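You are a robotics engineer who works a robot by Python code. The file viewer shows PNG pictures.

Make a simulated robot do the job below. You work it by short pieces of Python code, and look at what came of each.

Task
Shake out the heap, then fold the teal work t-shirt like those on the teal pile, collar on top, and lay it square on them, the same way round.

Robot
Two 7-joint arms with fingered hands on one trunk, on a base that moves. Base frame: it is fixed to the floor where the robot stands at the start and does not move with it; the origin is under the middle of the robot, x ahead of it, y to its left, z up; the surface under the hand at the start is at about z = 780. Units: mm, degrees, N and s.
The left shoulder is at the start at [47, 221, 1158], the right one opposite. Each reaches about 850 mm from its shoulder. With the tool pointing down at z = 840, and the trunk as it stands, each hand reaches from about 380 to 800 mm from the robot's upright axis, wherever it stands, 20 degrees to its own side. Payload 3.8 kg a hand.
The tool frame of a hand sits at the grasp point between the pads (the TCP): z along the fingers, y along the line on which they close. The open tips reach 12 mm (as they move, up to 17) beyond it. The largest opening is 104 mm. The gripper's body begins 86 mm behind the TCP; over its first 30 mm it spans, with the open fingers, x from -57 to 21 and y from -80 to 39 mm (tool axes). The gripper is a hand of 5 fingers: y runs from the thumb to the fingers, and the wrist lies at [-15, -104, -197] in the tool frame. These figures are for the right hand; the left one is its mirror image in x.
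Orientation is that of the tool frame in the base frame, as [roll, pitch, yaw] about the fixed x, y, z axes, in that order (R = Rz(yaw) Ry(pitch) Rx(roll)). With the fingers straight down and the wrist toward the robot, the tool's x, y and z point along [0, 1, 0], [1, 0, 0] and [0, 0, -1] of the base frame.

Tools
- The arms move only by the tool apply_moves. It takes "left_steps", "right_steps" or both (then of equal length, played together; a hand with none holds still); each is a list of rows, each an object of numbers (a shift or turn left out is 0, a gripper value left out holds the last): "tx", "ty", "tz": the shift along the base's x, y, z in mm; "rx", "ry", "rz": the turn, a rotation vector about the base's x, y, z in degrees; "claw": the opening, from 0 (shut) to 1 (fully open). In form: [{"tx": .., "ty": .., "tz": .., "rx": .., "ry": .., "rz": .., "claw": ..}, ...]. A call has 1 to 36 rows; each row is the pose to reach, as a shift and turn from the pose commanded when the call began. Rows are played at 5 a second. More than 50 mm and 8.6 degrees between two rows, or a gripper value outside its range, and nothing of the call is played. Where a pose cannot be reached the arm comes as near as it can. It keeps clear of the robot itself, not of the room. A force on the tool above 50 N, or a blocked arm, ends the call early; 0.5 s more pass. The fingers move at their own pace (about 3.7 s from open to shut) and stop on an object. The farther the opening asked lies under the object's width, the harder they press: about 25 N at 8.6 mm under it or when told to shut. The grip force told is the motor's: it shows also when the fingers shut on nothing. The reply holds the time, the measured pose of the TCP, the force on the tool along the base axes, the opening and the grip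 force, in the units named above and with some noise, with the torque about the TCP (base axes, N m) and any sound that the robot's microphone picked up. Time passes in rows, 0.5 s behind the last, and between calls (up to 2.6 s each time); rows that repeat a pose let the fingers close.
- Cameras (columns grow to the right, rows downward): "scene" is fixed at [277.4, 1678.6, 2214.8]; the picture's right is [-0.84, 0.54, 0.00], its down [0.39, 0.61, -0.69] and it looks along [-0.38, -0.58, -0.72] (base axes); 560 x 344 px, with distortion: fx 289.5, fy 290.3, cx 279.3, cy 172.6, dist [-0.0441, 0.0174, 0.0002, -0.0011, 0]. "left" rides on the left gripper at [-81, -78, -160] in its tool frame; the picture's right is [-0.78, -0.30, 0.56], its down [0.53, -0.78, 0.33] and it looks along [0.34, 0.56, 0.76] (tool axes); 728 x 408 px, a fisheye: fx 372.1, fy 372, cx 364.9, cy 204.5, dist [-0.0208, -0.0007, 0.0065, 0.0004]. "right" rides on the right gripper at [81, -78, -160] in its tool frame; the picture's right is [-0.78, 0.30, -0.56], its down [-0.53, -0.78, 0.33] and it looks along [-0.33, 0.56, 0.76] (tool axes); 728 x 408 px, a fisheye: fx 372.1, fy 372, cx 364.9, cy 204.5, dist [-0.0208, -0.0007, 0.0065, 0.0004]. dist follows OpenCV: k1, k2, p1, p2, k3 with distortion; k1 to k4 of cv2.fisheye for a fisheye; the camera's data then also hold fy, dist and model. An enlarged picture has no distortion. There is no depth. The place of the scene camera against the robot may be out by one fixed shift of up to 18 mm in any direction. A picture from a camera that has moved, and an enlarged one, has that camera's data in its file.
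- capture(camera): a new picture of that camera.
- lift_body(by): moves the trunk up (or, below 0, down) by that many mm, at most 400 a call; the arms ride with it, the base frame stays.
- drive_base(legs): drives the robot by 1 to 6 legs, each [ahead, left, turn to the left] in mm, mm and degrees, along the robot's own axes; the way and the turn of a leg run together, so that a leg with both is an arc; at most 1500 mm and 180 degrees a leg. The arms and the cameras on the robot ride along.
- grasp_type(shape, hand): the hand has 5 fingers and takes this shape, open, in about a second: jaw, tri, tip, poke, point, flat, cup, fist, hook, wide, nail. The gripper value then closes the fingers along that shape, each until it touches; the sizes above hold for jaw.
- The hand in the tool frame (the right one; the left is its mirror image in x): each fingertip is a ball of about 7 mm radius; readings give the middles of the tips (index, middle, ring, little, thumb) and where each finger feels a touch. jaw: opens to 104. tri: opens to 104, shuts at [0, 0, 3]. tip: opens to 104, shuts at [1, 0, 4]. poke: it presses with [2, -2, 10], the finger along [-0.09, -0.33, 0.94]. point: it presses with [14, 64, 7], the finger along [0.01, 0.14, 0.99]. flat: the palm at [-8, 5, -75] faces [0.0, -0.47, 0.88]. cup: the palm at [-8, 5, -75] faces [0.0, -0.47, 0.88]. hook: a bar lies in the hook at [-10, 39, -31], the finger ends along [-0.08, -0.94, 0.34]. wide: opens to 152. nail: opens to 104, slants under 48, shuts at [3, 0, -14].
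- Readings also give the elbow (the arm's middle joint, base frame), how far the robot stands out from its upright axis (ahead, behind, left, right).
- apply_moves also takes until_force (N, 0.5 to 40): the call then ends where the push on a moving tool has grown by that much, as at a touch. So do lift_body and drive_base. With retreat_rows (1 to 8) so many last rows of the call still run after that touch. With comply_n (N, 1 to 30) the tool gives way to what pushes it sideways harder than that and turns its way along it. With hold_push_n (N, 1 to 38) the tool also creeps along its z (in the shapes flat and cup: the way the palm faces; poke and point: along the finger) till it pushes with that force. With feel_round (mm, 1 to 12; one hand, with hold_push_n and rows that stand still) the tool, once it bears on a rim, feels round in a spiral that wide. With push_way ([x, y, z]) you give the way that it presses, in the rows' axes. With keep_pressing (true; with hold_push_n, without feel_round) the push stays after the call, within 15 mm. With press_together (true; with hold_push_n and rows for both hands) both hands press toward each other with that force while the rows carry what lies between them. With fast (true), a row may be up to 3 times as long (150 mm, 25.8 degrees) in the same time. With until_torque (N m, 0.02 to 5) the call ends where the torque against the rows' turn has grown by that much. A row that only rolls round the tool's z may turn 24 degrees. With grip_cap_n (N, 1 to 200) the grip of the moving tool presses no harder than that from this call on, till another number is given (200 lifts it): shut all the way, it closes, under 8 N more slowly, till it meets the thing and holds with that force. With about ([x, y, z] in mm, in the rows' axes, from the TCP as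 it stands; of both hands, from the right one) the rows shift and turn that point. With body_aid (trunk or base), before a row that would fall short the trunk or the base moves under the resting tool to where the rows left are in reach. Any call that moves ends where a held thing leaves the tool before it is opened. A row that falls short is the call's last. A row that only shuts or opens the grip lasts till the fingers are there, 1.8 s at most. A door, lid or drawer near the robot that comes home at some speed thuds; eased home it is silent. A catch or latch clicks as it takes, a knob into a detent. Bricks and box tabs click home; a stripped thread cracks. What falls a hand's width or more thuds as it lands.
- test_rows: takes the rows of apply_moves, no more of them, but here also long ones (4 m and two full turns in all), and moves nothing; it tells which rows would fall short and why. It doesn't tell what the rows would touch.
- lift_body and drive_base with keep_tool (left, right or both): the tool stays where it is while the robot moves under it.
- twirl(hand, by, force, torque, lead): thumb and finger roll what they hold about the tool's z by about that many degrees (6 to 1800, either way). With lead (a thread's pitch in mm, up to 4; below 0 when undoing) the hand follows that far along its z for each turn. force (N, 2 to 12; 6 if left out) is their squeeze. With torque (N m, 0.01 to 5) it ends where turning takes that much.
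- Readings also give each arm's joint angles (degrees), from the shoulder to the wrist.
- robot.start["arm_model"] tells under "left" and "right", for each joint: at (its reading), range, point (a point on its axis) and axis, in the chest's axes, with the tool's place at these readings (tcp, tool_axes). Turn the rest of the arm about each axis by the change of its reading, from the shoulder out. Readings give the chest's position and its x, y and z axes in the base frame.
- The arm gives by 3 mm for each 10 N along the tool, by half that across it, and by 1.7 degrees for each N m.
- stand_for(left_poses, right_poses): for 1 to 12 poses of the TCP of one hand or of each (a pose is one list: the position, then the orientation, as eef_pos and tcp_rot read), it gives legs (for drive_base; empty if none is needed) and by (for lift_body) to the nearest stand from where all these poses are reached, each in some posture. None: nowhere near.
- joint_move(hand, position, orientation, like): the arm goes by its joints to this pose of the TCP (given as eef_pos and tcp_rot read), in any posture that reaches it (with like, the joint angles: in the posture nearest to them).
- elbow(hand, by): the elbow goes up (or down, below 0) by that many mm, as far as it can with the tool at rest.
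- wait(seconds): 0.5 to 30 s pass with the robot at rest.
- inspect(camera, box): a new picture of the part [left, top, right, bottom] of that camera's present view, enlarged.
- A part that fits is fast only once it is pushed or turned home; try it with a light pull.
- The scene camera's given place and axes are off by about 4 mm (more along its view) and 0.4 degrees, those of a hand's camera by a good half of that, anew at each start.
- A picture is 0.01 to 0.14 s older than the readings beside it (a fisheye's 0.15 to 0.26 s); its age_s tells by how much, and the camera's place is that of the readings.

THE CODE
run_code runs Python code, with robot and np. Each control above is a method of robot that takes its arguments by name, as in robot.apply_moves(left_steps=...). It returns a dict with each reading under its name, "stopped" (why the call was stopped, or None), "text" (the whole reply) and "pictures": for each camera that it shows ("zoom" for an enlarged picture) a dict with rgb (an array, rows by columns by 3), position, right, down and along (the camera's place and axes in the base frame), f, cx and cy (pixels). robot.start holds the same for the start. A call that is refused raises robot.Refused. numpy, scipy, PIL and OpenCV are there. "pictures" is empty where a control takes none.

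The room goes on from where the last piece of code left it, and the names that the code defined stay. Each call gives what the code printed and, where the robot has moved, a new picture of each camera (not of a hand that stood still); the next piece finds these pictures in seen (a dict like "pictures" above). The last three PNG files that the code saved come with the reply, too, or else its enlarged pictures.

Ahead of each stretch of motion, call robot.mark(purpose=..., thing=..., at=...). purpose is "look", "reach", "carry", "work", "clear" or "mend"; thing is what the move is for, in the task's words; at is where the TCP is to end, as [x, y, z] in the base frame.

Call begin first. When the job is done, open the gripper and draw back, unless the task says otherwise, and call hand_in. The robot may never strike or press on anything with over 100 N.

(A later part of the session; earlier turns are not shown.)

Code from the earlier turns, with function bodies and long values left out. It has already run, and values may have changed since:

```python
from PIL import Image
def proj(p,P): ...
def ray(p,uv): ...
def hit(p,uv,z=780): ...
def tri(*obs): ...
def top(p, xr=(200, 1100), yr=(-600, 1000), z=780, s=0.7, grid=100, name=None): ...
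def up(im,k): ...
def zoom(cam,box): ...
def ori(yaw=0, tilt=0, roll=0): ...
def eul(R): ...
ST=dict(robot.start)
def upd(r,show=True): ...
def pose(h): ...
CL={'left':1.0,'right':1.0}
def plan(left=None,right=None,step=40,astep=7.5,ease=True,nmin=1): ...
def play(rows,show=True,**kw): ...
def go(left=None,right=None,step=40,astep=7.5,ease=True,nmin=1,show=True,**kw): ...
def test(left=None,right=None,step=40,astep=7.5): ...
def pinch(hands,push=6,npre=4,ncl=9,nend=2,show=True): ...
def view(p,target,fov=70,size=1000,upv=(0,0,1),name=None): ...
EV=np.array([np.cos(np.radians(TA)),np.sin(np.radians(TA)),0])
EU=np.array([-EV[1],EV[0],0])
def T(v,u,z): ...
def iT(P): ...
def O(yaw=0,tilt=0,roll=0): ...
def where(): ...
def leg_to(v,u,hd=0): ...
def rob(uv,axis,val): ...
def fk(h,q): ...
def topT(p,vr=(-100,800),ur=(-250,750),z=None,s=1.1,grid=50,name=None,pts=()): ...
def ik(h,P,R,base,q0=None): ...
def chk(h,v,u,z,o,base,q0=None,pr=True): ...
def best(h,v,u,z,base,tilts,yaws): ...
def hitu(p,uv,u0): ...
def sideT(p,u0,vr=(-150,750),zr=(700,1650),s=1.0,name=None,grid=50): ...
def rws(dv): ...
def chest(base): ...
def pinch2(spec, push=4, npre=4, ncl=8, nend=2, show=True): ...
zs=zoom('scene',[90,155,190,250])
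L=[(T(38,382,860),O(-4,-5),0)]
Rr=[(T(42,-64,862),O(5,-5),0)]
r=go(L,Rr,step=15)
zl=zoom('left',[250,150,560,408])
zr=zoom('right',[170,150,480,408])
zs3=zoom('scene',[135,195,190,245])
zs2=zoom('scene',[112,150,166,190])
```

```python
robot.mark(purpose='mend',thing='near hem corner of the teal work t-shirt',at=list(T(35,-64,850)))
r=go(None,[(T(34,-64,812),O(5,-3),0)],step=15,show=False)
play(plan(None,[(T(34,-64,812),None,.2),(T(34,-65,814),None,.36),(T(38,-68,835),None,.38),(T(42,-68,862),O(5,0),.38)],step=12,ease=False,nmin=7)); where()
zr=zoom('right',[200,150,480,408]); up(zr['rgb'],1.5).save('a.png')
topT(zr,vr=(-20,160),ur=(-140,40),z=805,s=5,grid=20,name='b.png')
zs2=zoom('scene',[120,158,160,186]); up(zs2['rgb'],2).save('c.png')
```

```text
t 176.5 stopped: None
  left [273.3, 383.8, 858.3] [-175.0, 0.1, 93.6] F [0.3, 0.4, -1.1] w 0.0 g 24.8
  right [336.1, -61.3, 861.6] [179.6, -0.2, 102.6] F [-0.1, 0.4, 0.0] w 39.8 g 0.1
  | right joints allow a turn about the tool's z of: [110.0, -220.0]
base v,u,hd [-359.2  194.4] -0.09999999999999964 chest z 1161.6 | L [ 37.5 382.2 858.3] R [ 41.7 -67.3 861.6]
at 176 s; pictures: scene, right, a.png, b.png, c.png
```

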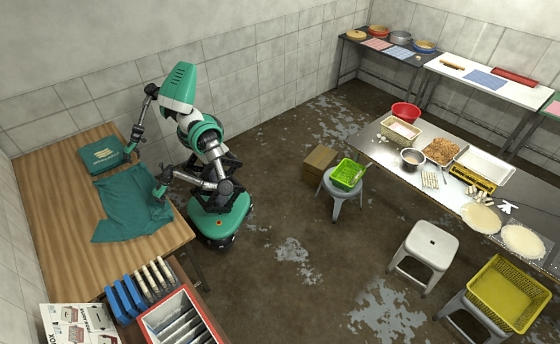

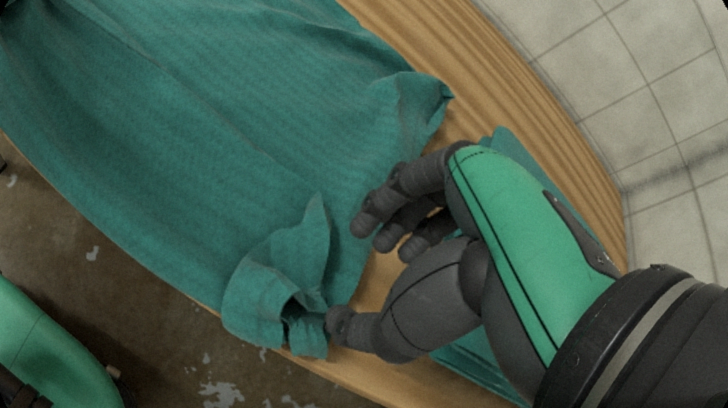

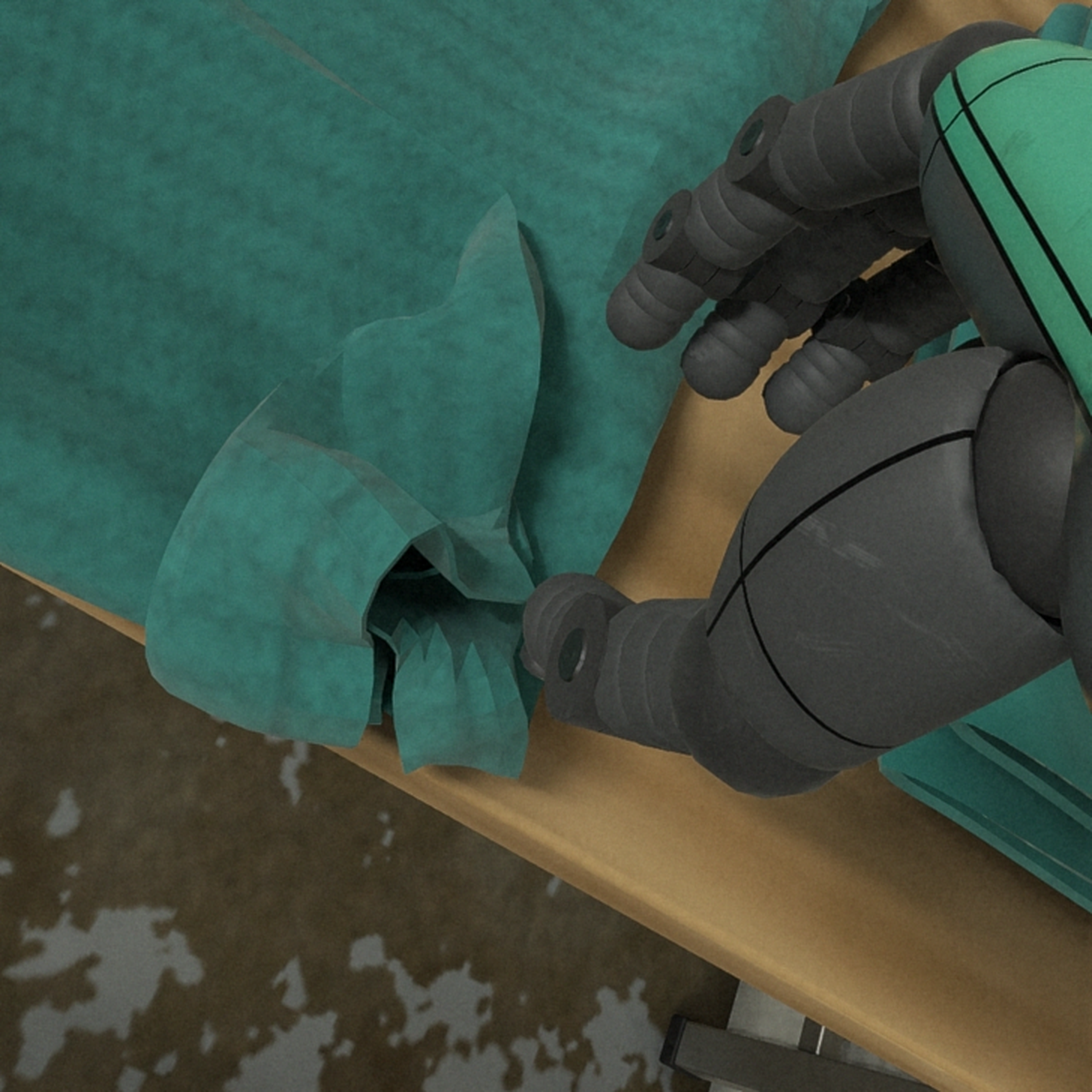

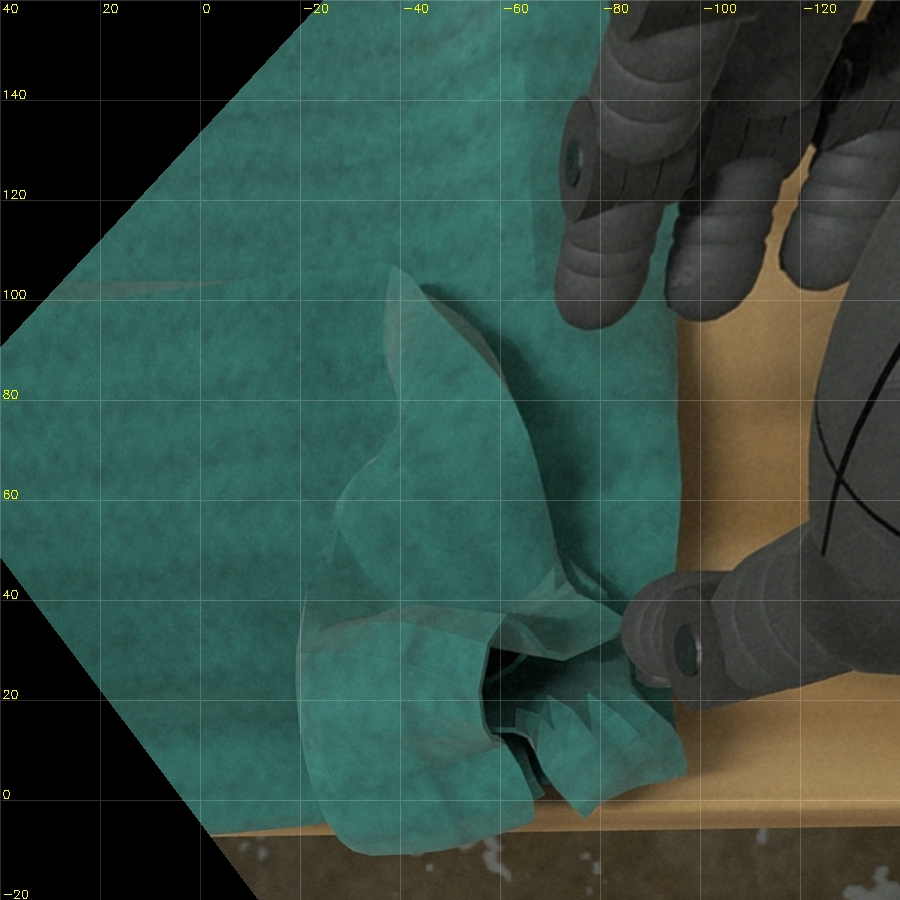

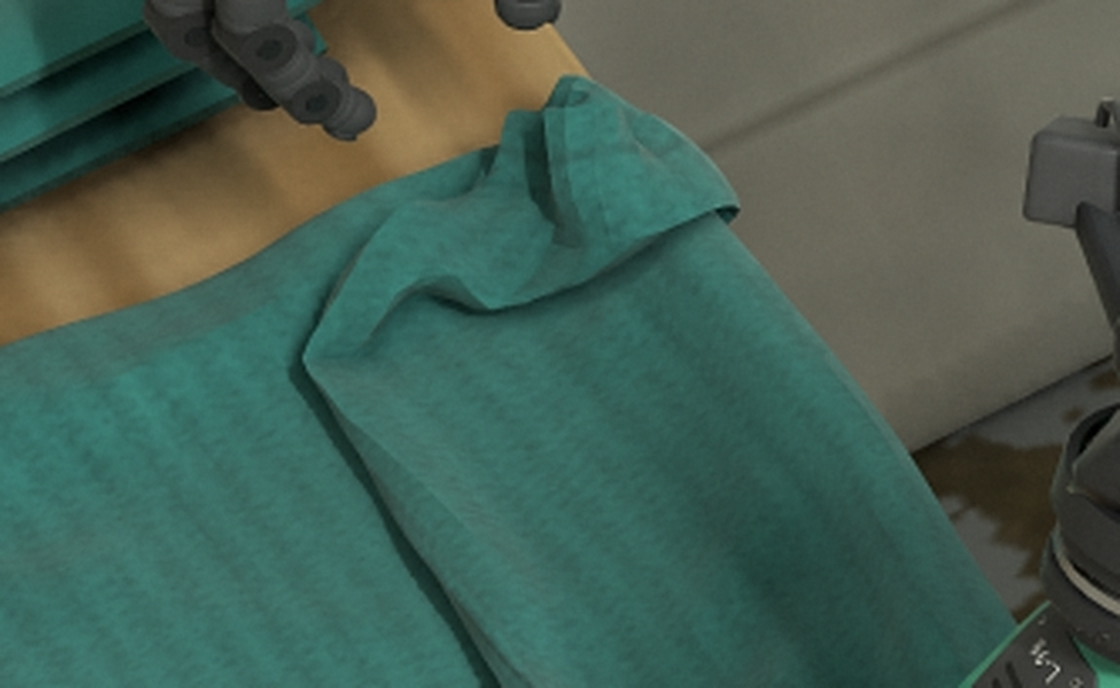

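```python
p,R=pose('right'); tip=p+R@np.array(ST['right_fingertips'][0])
w=ray(zs2,(352/2,115/2)); d=tip-zs2['position']; off=d-w*(d@w); print('scene offset',off)
zc=dict(zs2); zc['position']=zs2['position']+off
for a,b_ in [((410,545),(548,108)),((368,625),(565,76)),((505,195),(303,360)),((152,675),(738,208)),((535,598),(510,112))]:
    X,e=tri((zr,(a[0]/1.5,a[1]/1.5)),(zc,(b_[0]/2,b_[1]/2))); print(iT(X),np.round(e,1))
```

```text
scene offset [ 0.8 -3.9  5. ]
[ 21.3 -49.9 837.2] [2.3 2.3]
[ 10.  -50.4 842.2] [6.3 6.3]
[109.4 -40.  801.8] [1. 1.]
[ -8.3 -33.  791.5] [0.3 0.3]
[ 29.6 -79.4 819.5] [0. 0.]
at 176 s; pictures: none, as the robot has not moved
```

```python
Rr=[(T(20,-50,858),O(4,-4),.4),(T(16,-47,822),O(2,-5),.4)]
r=test(None,Rr,step=15)
if 'every row is in reach' in r['text']:
    robot.mark(purpose='reach',thing='near hem corner of the teal work t-shirt',at=list(T(16,-47,822)))
    rows=plan(None,Rr,step=15); last=rows['right_steps'][-1]
    rows['right_steps']+=[dict(last,claw=c) for c in(.25,.1,0,0,0)]
    r=play(rows); where()
    zr=zoom('right',[230,170,450,390]); up(zr['rgb'],1.2).save('a.png')
    zs2=zoom('scene',[120,156,162,186]); up(zs2['rgb'],2).save('c.png')
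```

```text
6 rows: every row is in reach
right fingertips at the last pose, as now bent (base frame): [[334.0, -34.0, 816.0], [337.0, -51.0, 816.0], [340.0, -67.0, 820.0], [345.0, -82.0, 832.0], [281.0, -49.0, 822.0]]
t 180.4 stopped: None
  left [273.4, 383.8, 858.2] [-175.0, 0.1, 93.6] F [0.4, 0.3, -0.9] w 0.0 g 25.3
  right [308.7, -44.6, 822.0] [-175.0, 0.0, 99.4] F [0.2, 0.2, 0.1] w 8.2 g 24.6
  | right joints allow a turn about the tool's z of: [100.0, -230.0]
base v,u,hd [-359.2  194.4] -0.09999999999999964 chest z 1161.7 | L [ 37.6 382.2 858.2] R [ 16.7 -47.2 822. ]
at 180 s; pictures: scene, right, a.png, c.png
```

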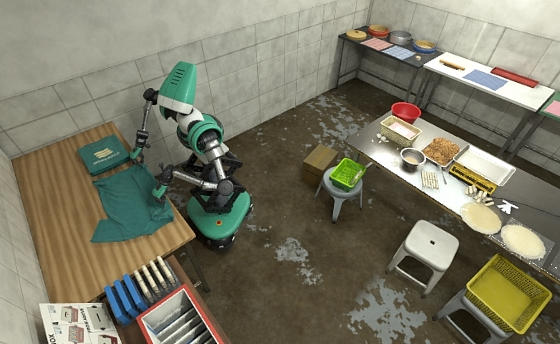

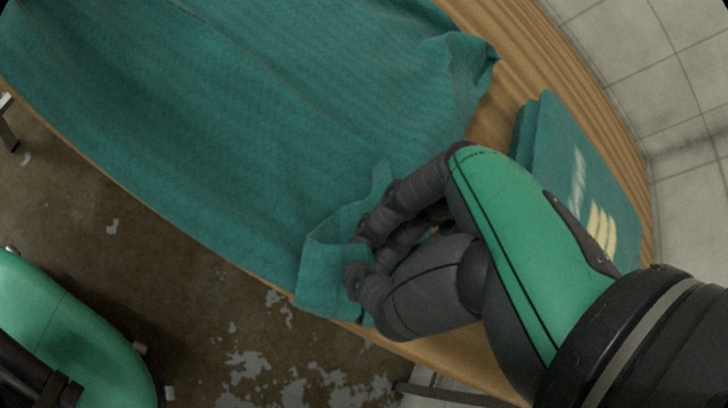

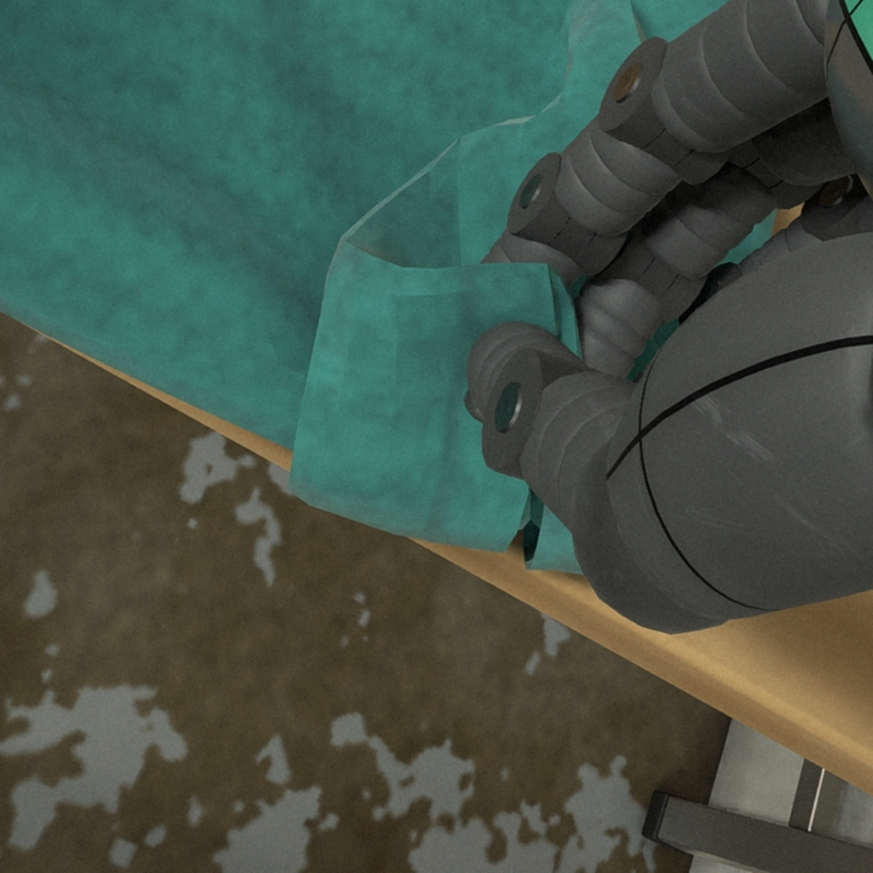

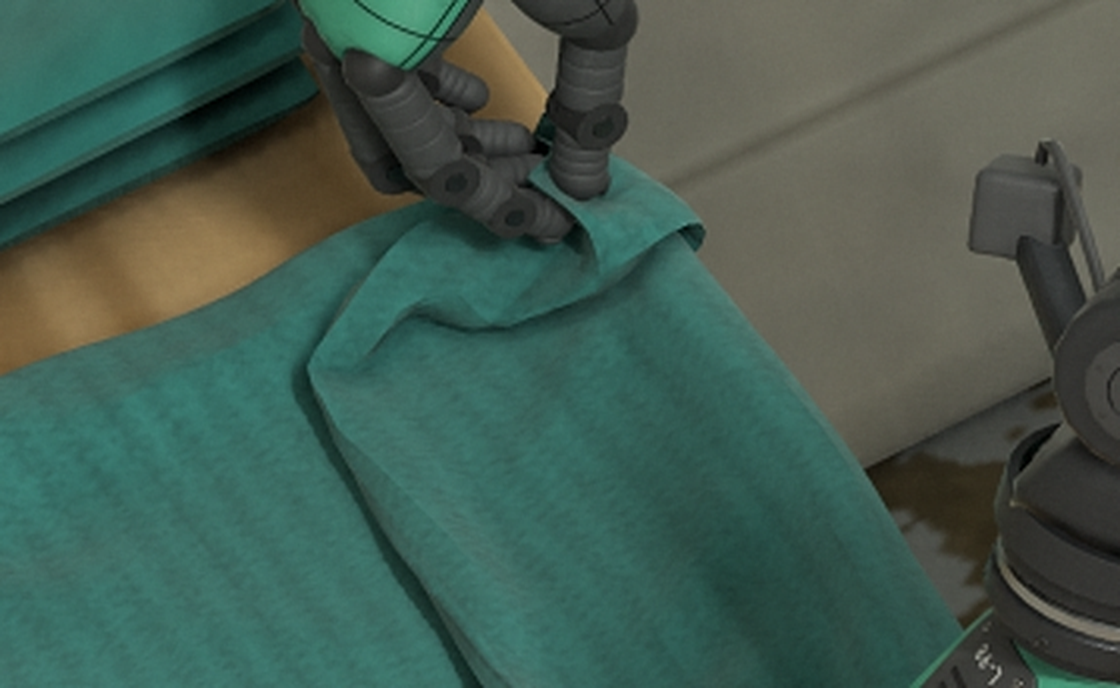

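```python
L=[(T(30,370,940),O(-6,-10),0),(T(14,356,1015),O(-10,-13),0)]
Rr=[(T(10,-75,868),O(4,-14),0),(T(-8,-103,900),O(6,-22),0)]
r=test(L,Rr,step=18)
if 'every row is in reach' in r['text']:
    robot.mark(purpose='work',thing='fold the near sleeve and side of the teal work t-shirt in',at=list(T(205,352,812)))
    r=go(L,Rr,step=18); where(); print(ST['left_joint angles'],ST['right_joint angles'])
    zs=zoom('scene',[80,140,190,255]); up(zs['rgb'],2.4).save('a.png')
    zr=zoom('right',[100,100,500,408]); zl=zoom('left',[230,100,728,408])
    up(zr['rgb'],1.3).save('b.png'); up(zl['rgb'],1.3).save('c.png')
```

```text
11 rows: every row is in reach
left fingertips at the last pose, as now bent (base frame): [[255.0, 347.0, 1009.0], [257.0, 367.0, 1009.0], [254.0, 383.0, 1014.0], [260.0, 398.0, 1025.0], [248.0, 356.0, 1013.0]]
right fingertips at the last pose, as now bent (base frame): [[298.0, -94.0, 894.0], [300.0, -111.0, 896.0], [303.0, -128.0, 898.0], [313.0, -142.0, 909.0], [289.0, -101.0, 903.0]]
t 183.1 stopped: None
  left [252.8, 354.5, 1014.1] [-166.6, 0.0, 87.6] F [0.2, 0.2, -1.0] w 0.0 g 24.8
  right [291.3, -102.6, 900.2] [-157.7, -0.1, 103.3] F [0.4, 0.7, -0.4] w 0.0 g 24.6
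  | left joints allow a turn about the tool's z of: [210.0, -140.0] | right joints allow a turn about the tool's z of: [140.0, -200.0]
base v,u,hd [-359.3  194.5] -0.09999999999999964 chest z 1162.8 | L [  13.4  355.8 1014.1] R [  -8.1 -102.4  900.2]
[57.4, 52.0, -32.9, 136.9, 67.5, -110.0, 52.8] [52.8, 91.2, -52.7, 133.5, 76.4, -72.5, 39.0]
at 184 s; pictures: scene, right, left, a.png, b.png, c.png
```

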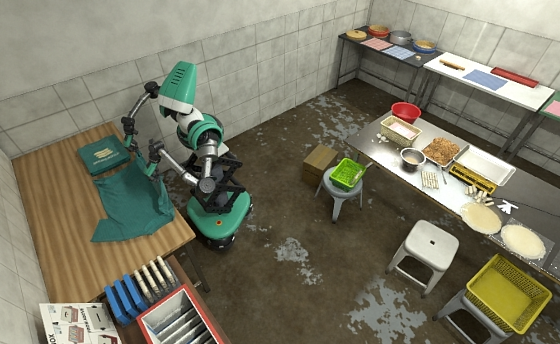

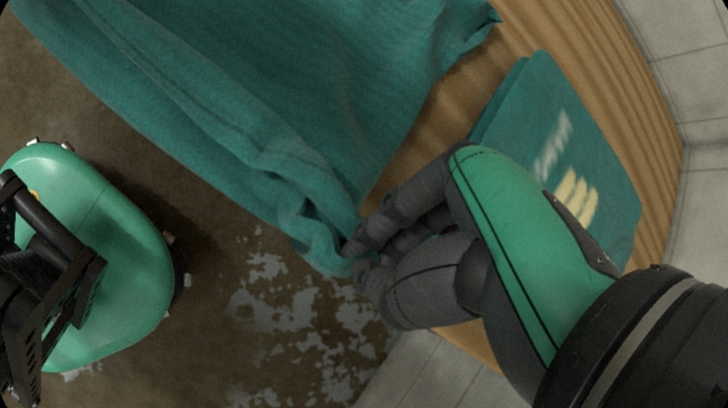

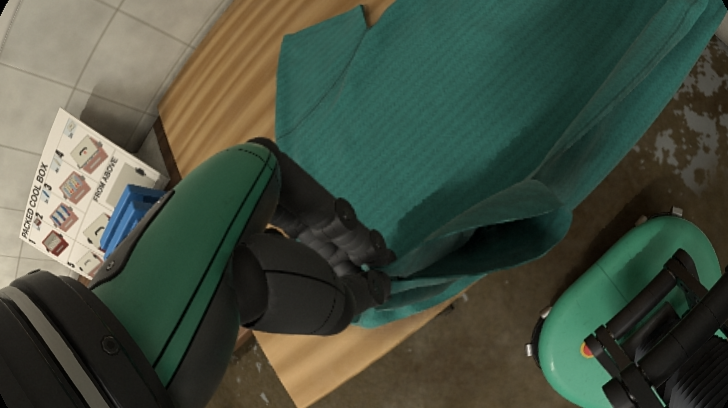

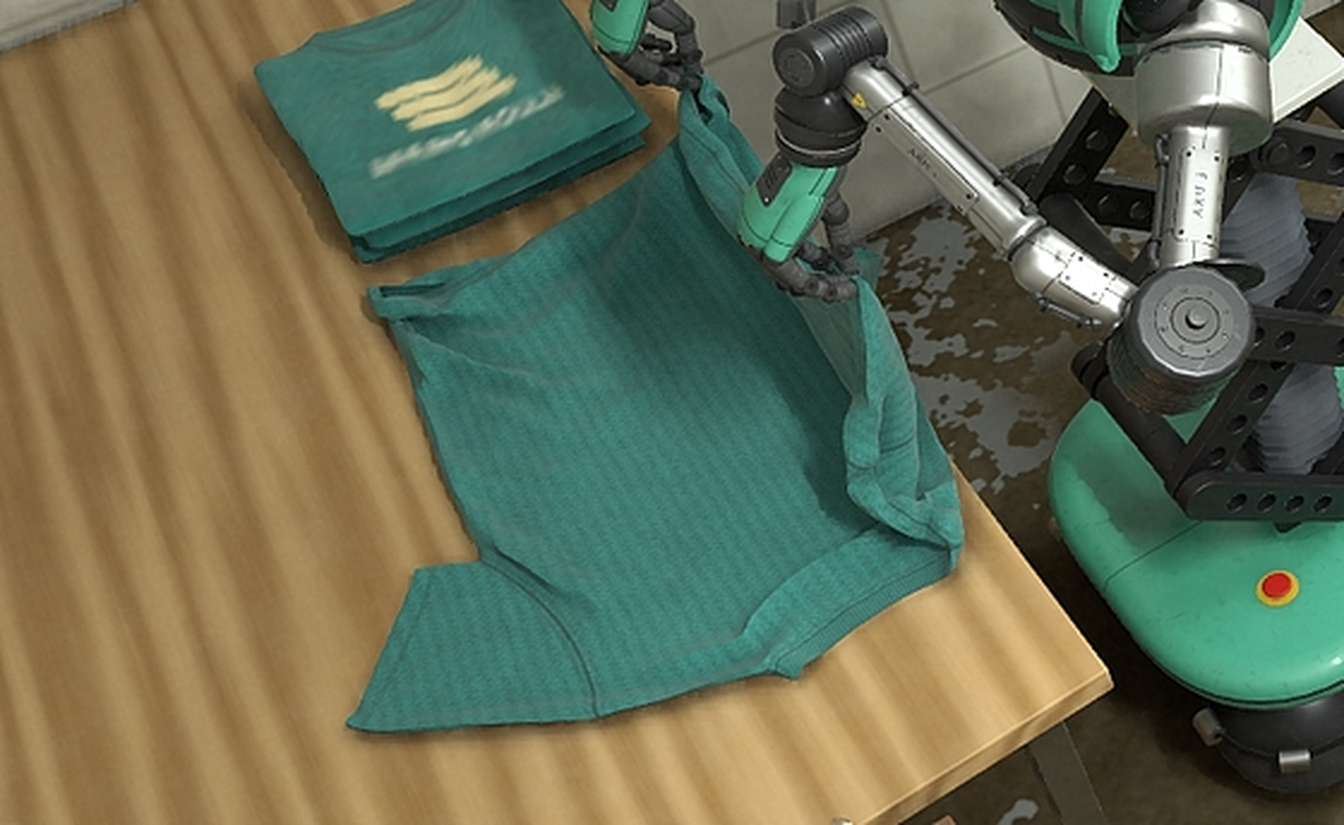

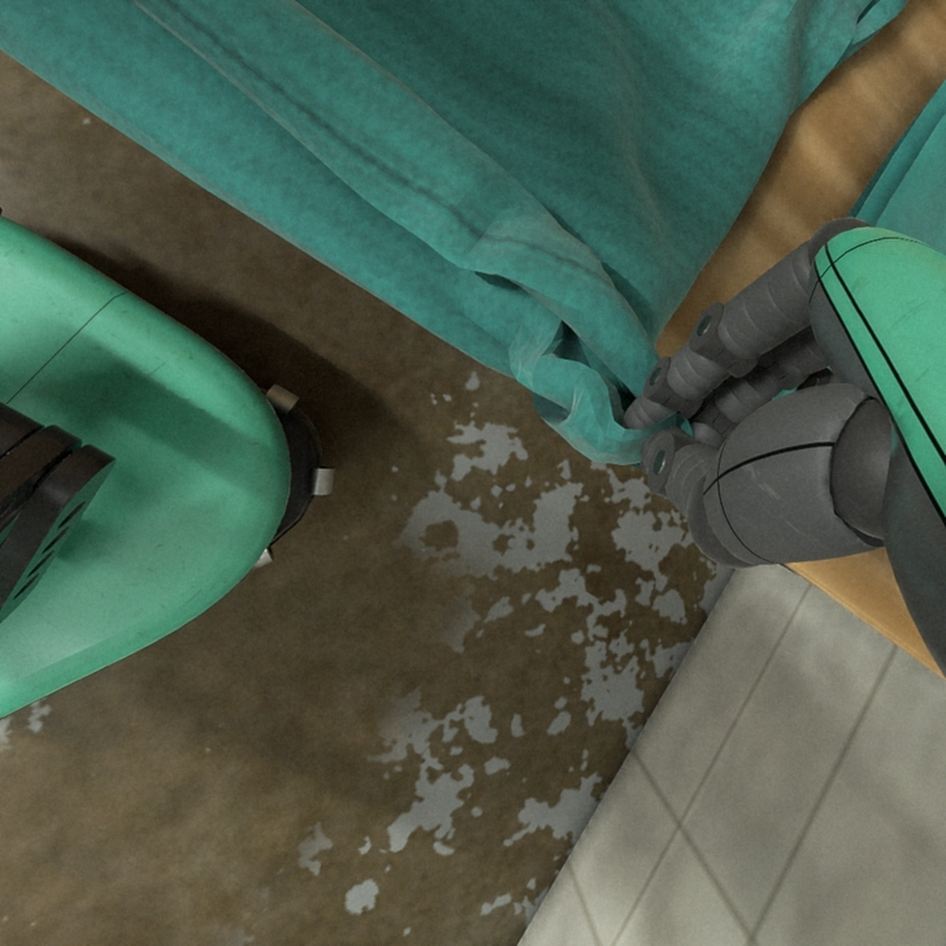

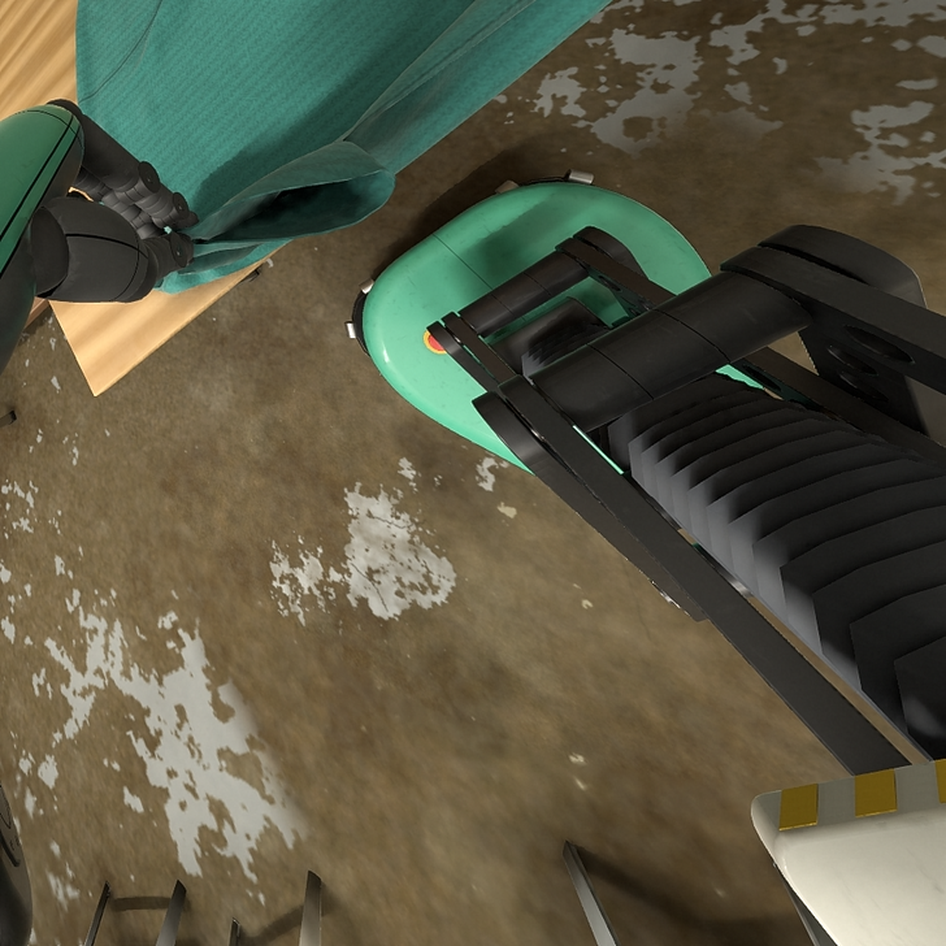

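```python
L=[(T(8,328,1036),O(-12,-13),0)]
Rr=[(T(-14,-126,903),O(12,-22),0)]
r=test(L,Rr,step=10)
if 'every row is in reach' in r['text']:
    r=go(L,Rr,step=10); where()
    zs=zoom('scene',[80,140,190,255]); up(zs['rgb'],2.4).save('a.png')
    zr=zoom('right',[100,100,500,408]); up(zr['rgb'],1.3).save('b.png'); topT(zs,vr=(-100,550),ur=(-220,620),s=1.4,name='c.png')
```

```text
6 rows: every row is in reach
left fingertips at the last pose, as now bent (base frame): [[254.0, 318.0, 1030.0], [255.0, 338.0, 1031.0], [254.0, 354.0, 1036.0], [259.0, 369.0, 1047.0], [246.0, 328.0, 1034.0]]
right fingertips at the last pose, as now bent (base frame): [[294.0, -120.0, 895.0], [296.0, -137.0, 898.0], [298.0, -153.0, 903.0], [309.0, -165.0, 914.0], [292.0, -128.0, 904.0]]
t 185.6 stopped: None
  left [251.7, 326.2, 1036.5] [-167.1, 0.0, 85.6] F [0.3, 0.3, -1.1] w 0.0 g 25.2
  right [289.2, -127.6, 902.9] [-158.2, 0.1, 109.5] F [0.3, 0.6, -0.2] w 0.0 g 25.3
  | left joints allow a turn about the tool's z of: [210.0, -140.0] | right joints allow a turn about the tool's z of: [60.0, -200.0]
base v,u,hd [-359.2  194.4] -0.09999999999999964 chest z 1162.1 | L [   8.6  327.9 1036.5] R [ -13.5 -126.9  902.9]
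at 186 s; pictures: scene, right, left, a.png, b.png, c.png
```

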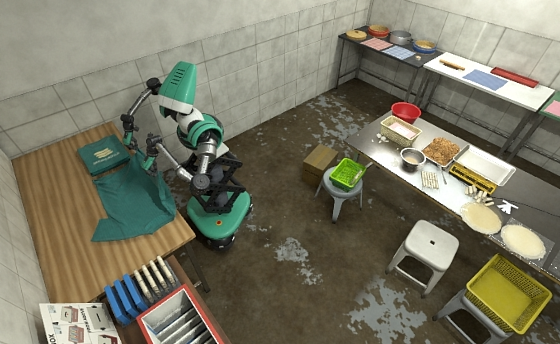

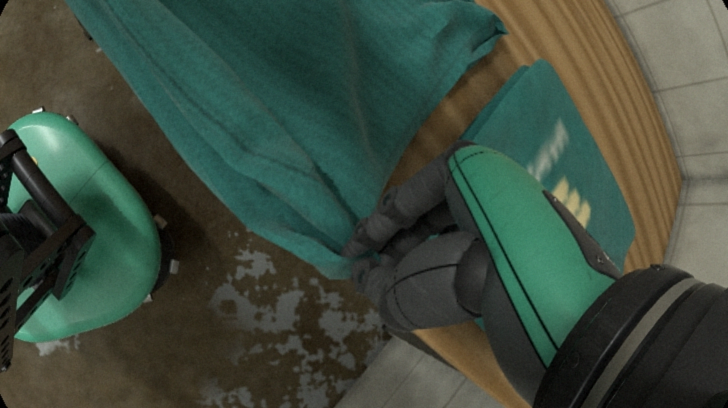

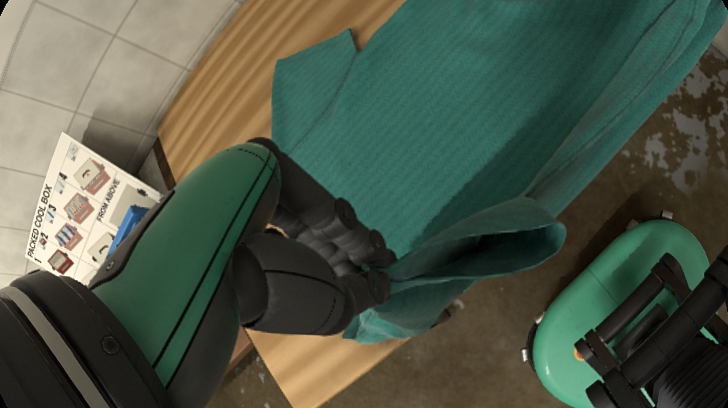

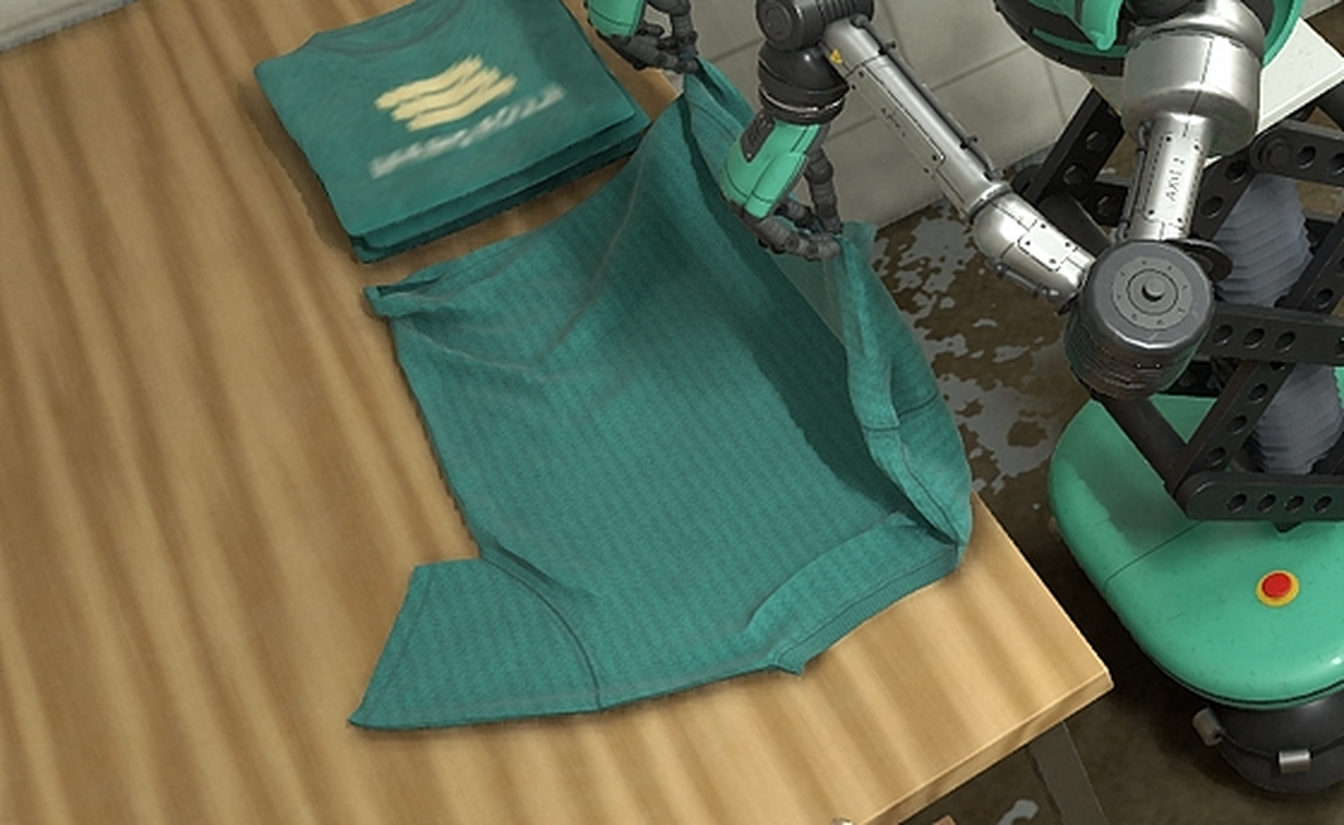

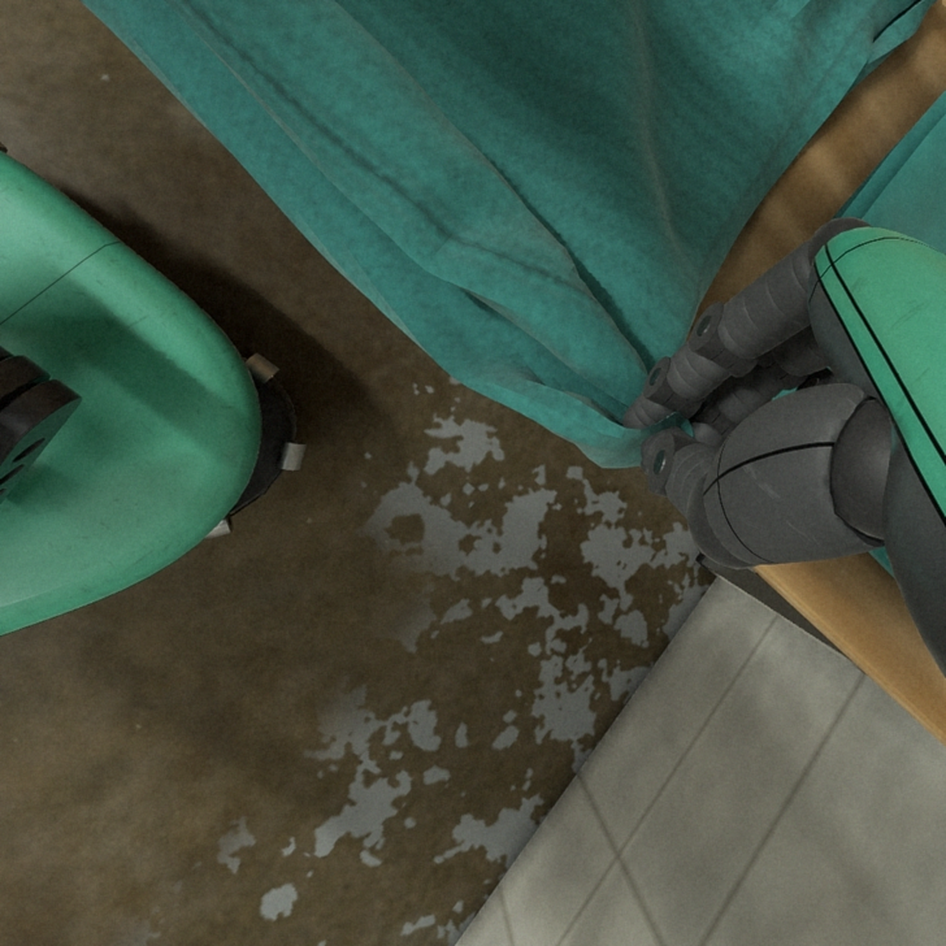

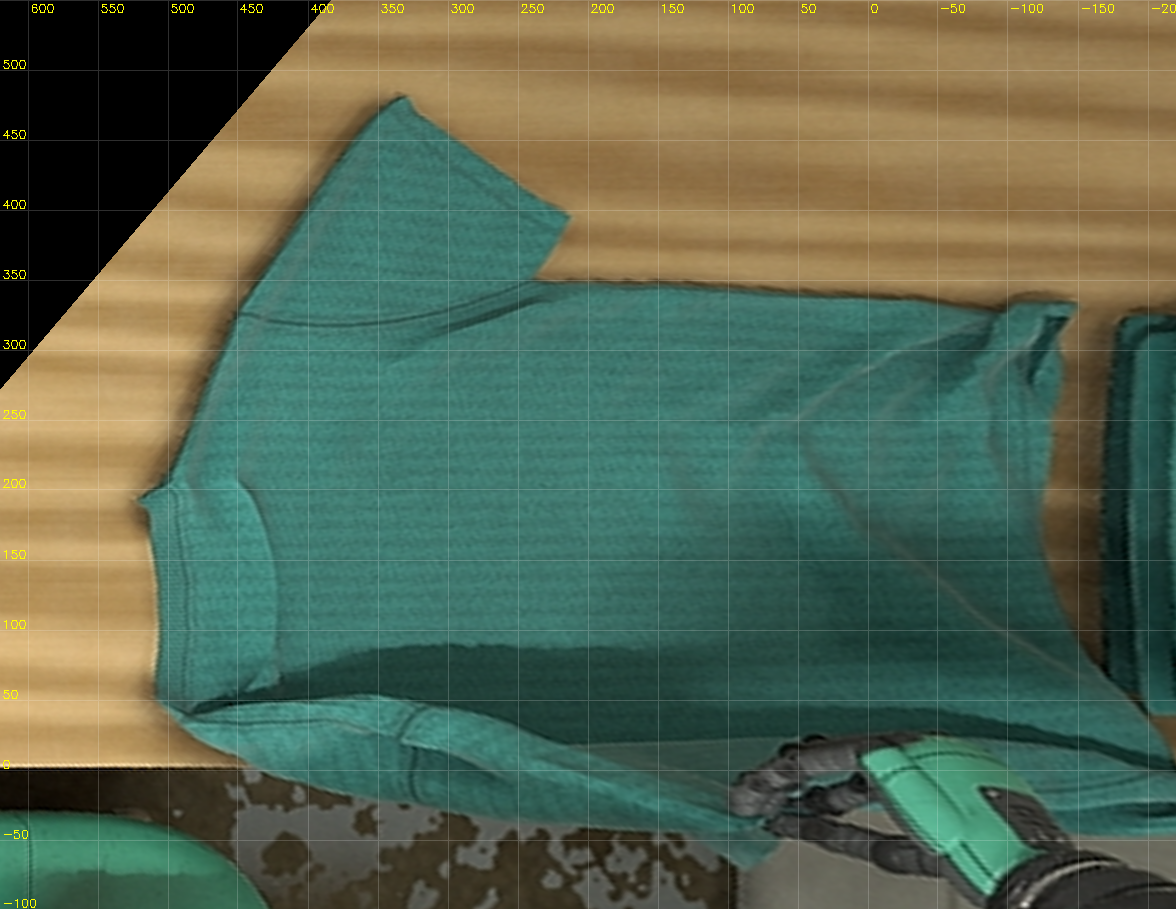

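```python
L=[(T(4,335,985),O(-10,-14),0),(T(70,345,935),O(-6,-14),0),(T(150,348,865),O(-2,-16),0),(T(190,348,815),O(0,-22),0)]
Rr=[(T(-18,-126,872),O(14,-22),0),(T(-6,-124,850),O(18,-20),0),(T(28,-122,832),O(24,-18),0),(T(52,-120,820),O(28,-16),0)]
r=test(L,Rr,step=18)
if 'every row is in reach' in r['text']:
    r=go(L,Rr,step=18); where()
    zs=zoom('scene',[80,150,190,255]); up(zs['rgb'],2.4).save('a.png')
    zr=zoom('right',[0,100,500,408]); zl=zoom('left',[230,200,728,408])
    topT([zr,zl],vr=(-100,350),ur=(-220,620),z=795,s=1.5,name='b.png'); topT(zs,vr=(-100,550),ur=(-220,620),s=1.4,name='c.png')
```

```text
19 rows: every row is in reach
left fingertips at the last pose, as now bent (base frame): [[432.0, 362.0, 809.0], [429.0, 382.0, 809.0], [425.0, 398.0, 815.0], [429.0, 414.0, 825.0], [423.0, 370.0, 814.0]]
right fingertips at the last pose, as now bent (base frame): [[357.0, -103.0, 813.0], [363.0, -119.0, 815.0], [369.0, -134.0, 820.0], [382.0, -144.0, 832.0], [356.0, -112.0, 821.0]]
t 190.4 stopped: None
  left [428.8, 370.5, 814.7] [-158.0, -0.1, 97.3] F [0.4, 0.4, -0.9] w 0.0 g 24.9
  right [353.1, -111.3, 819.9] [-163.8, 0.1, 125.3] F [0.2, 0.2, 0.1] w 0.0 g 24.4
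  | left joints allow a turn about the tool's z of: [90.0, -90.0] | right joints allow a turn about the tool's z of: [150.0, -180.0]
base v,u,hd [-359.2  194.4] -0.09999999999999964 chest z 1162.1 | L [189.9 348.7 814.7] R [  52.  -119.1  819.9]
at 191 s; pictures: scene, right, left, a.png, b.png, c.png
```

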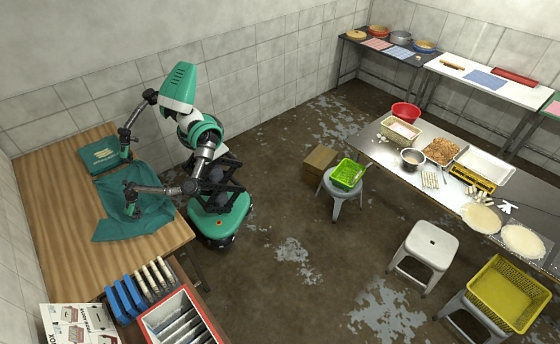

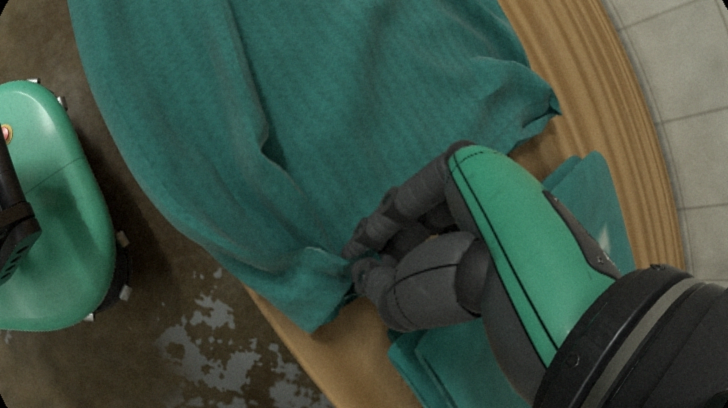

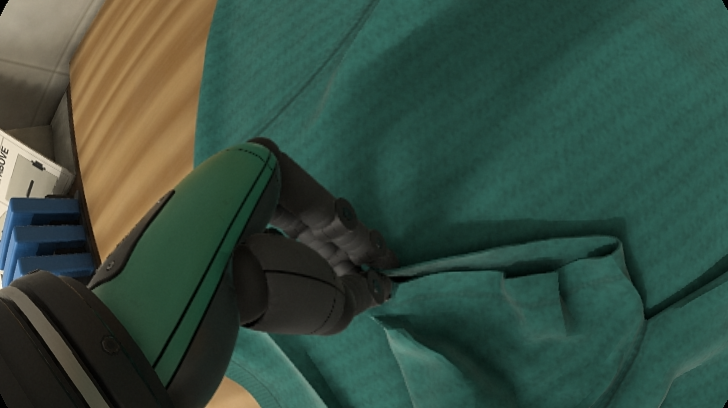

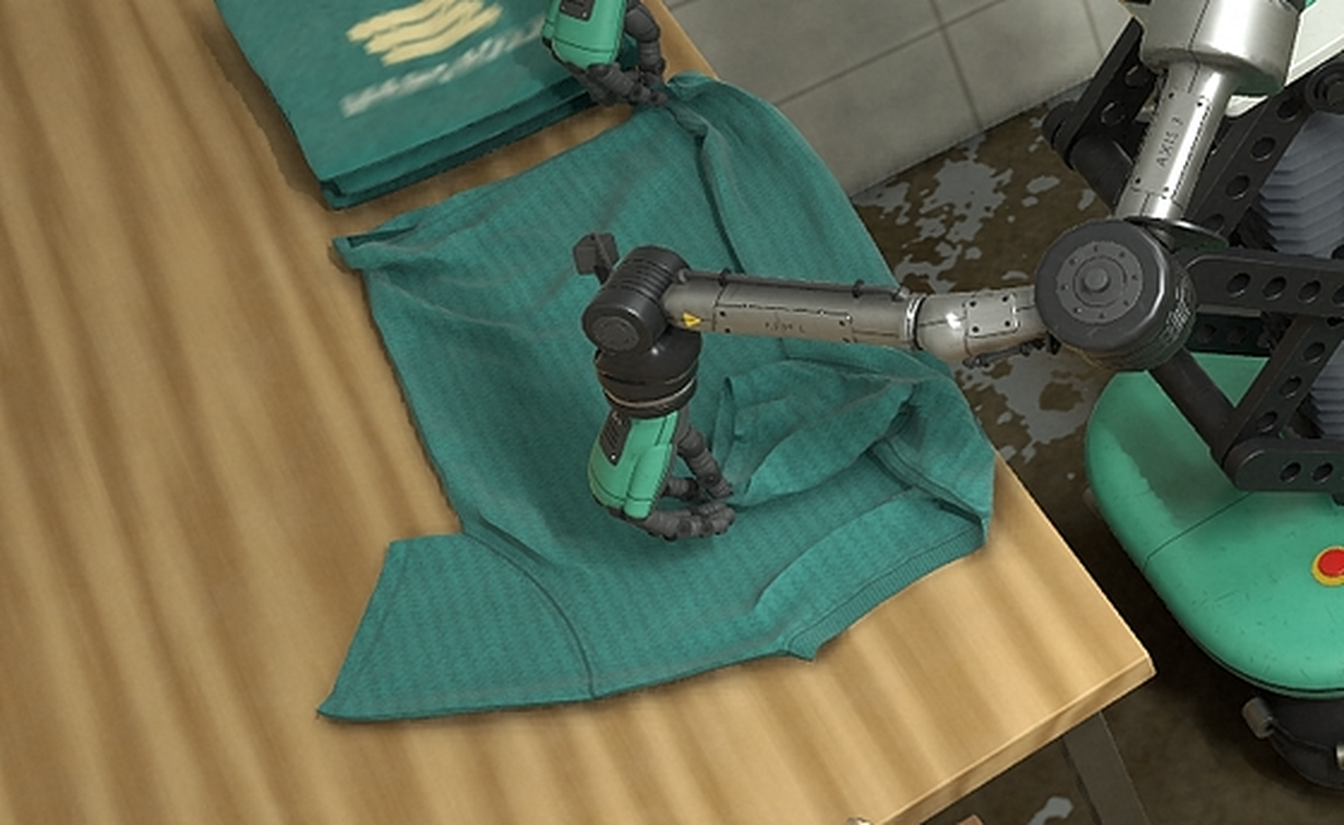

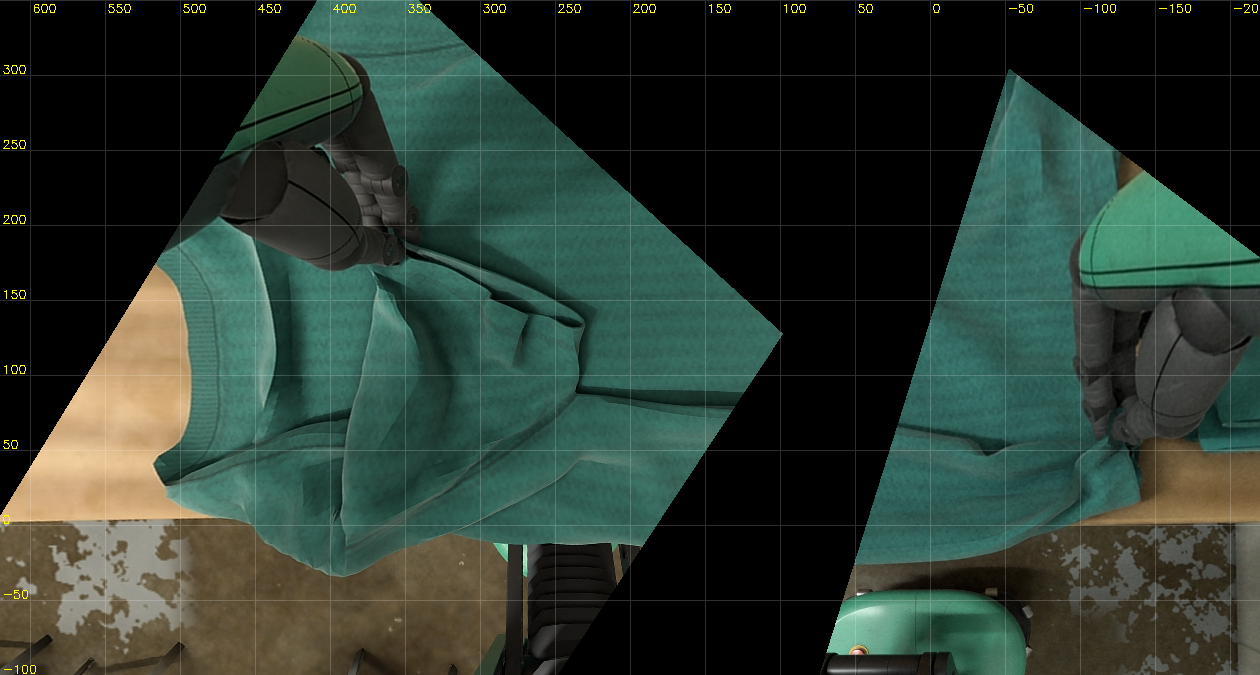

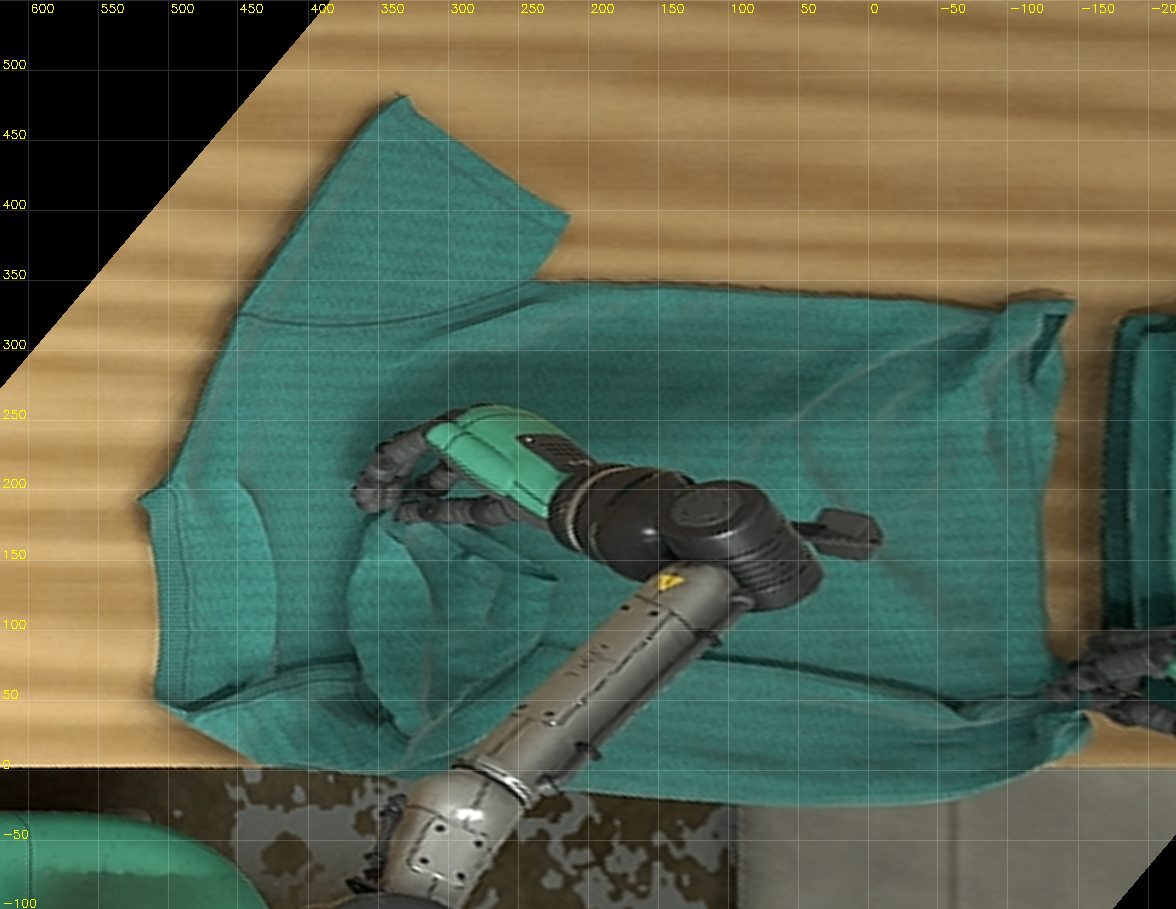

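```python
robot.mark(purpose='reach',thing='collar of the teal work t-shirt',at=list(T(120,495,870)))
play(plan([(T(192,348,812),None,.18),(T(196,348,814),None,.36)],None,step=3,ease=False,nmin=3),show=False)
r=go([(T(200,365,870),O(0,-12),.45),(T(122,497,885),O(-5,0),.55)],None,step=25); where()
zl=zoom('left',[330,100,728,408]); up(zl['rgb'],1.6).save('a.png')
topT(zl,vr=(-50,250),ur=(220,560),z=797,s=3.4,grid=20,name='b.png')
zs3=zoom('scene',[125,195,185,245]); up(zs3['rgb'],2).save('c.png')
```

```text
t 194.3 stopped: None
  left [341.1, 507.6, 884.6] [179.8, 0.3, 92.6] F [0.3, 0.5, -1.0] w 55.8 g 0.1
  right [352.6, -112.1, 820.0] [-163.8, 0.1, 125.7] F [-0.1, 0.4, 0.2] w 0.0 g 25.3
  | left joints allow a turn about the tool's z of: [200.0, -130.0]
base v,u,hd [-359.2  194.3] -0.09999999999999964 chest z 1162.0 | L [120.9 496.1 884.6] R [  51.4 -119.8  820. ]
at 194 s; pictures: scene, left, a.png, b.png, c.png
```

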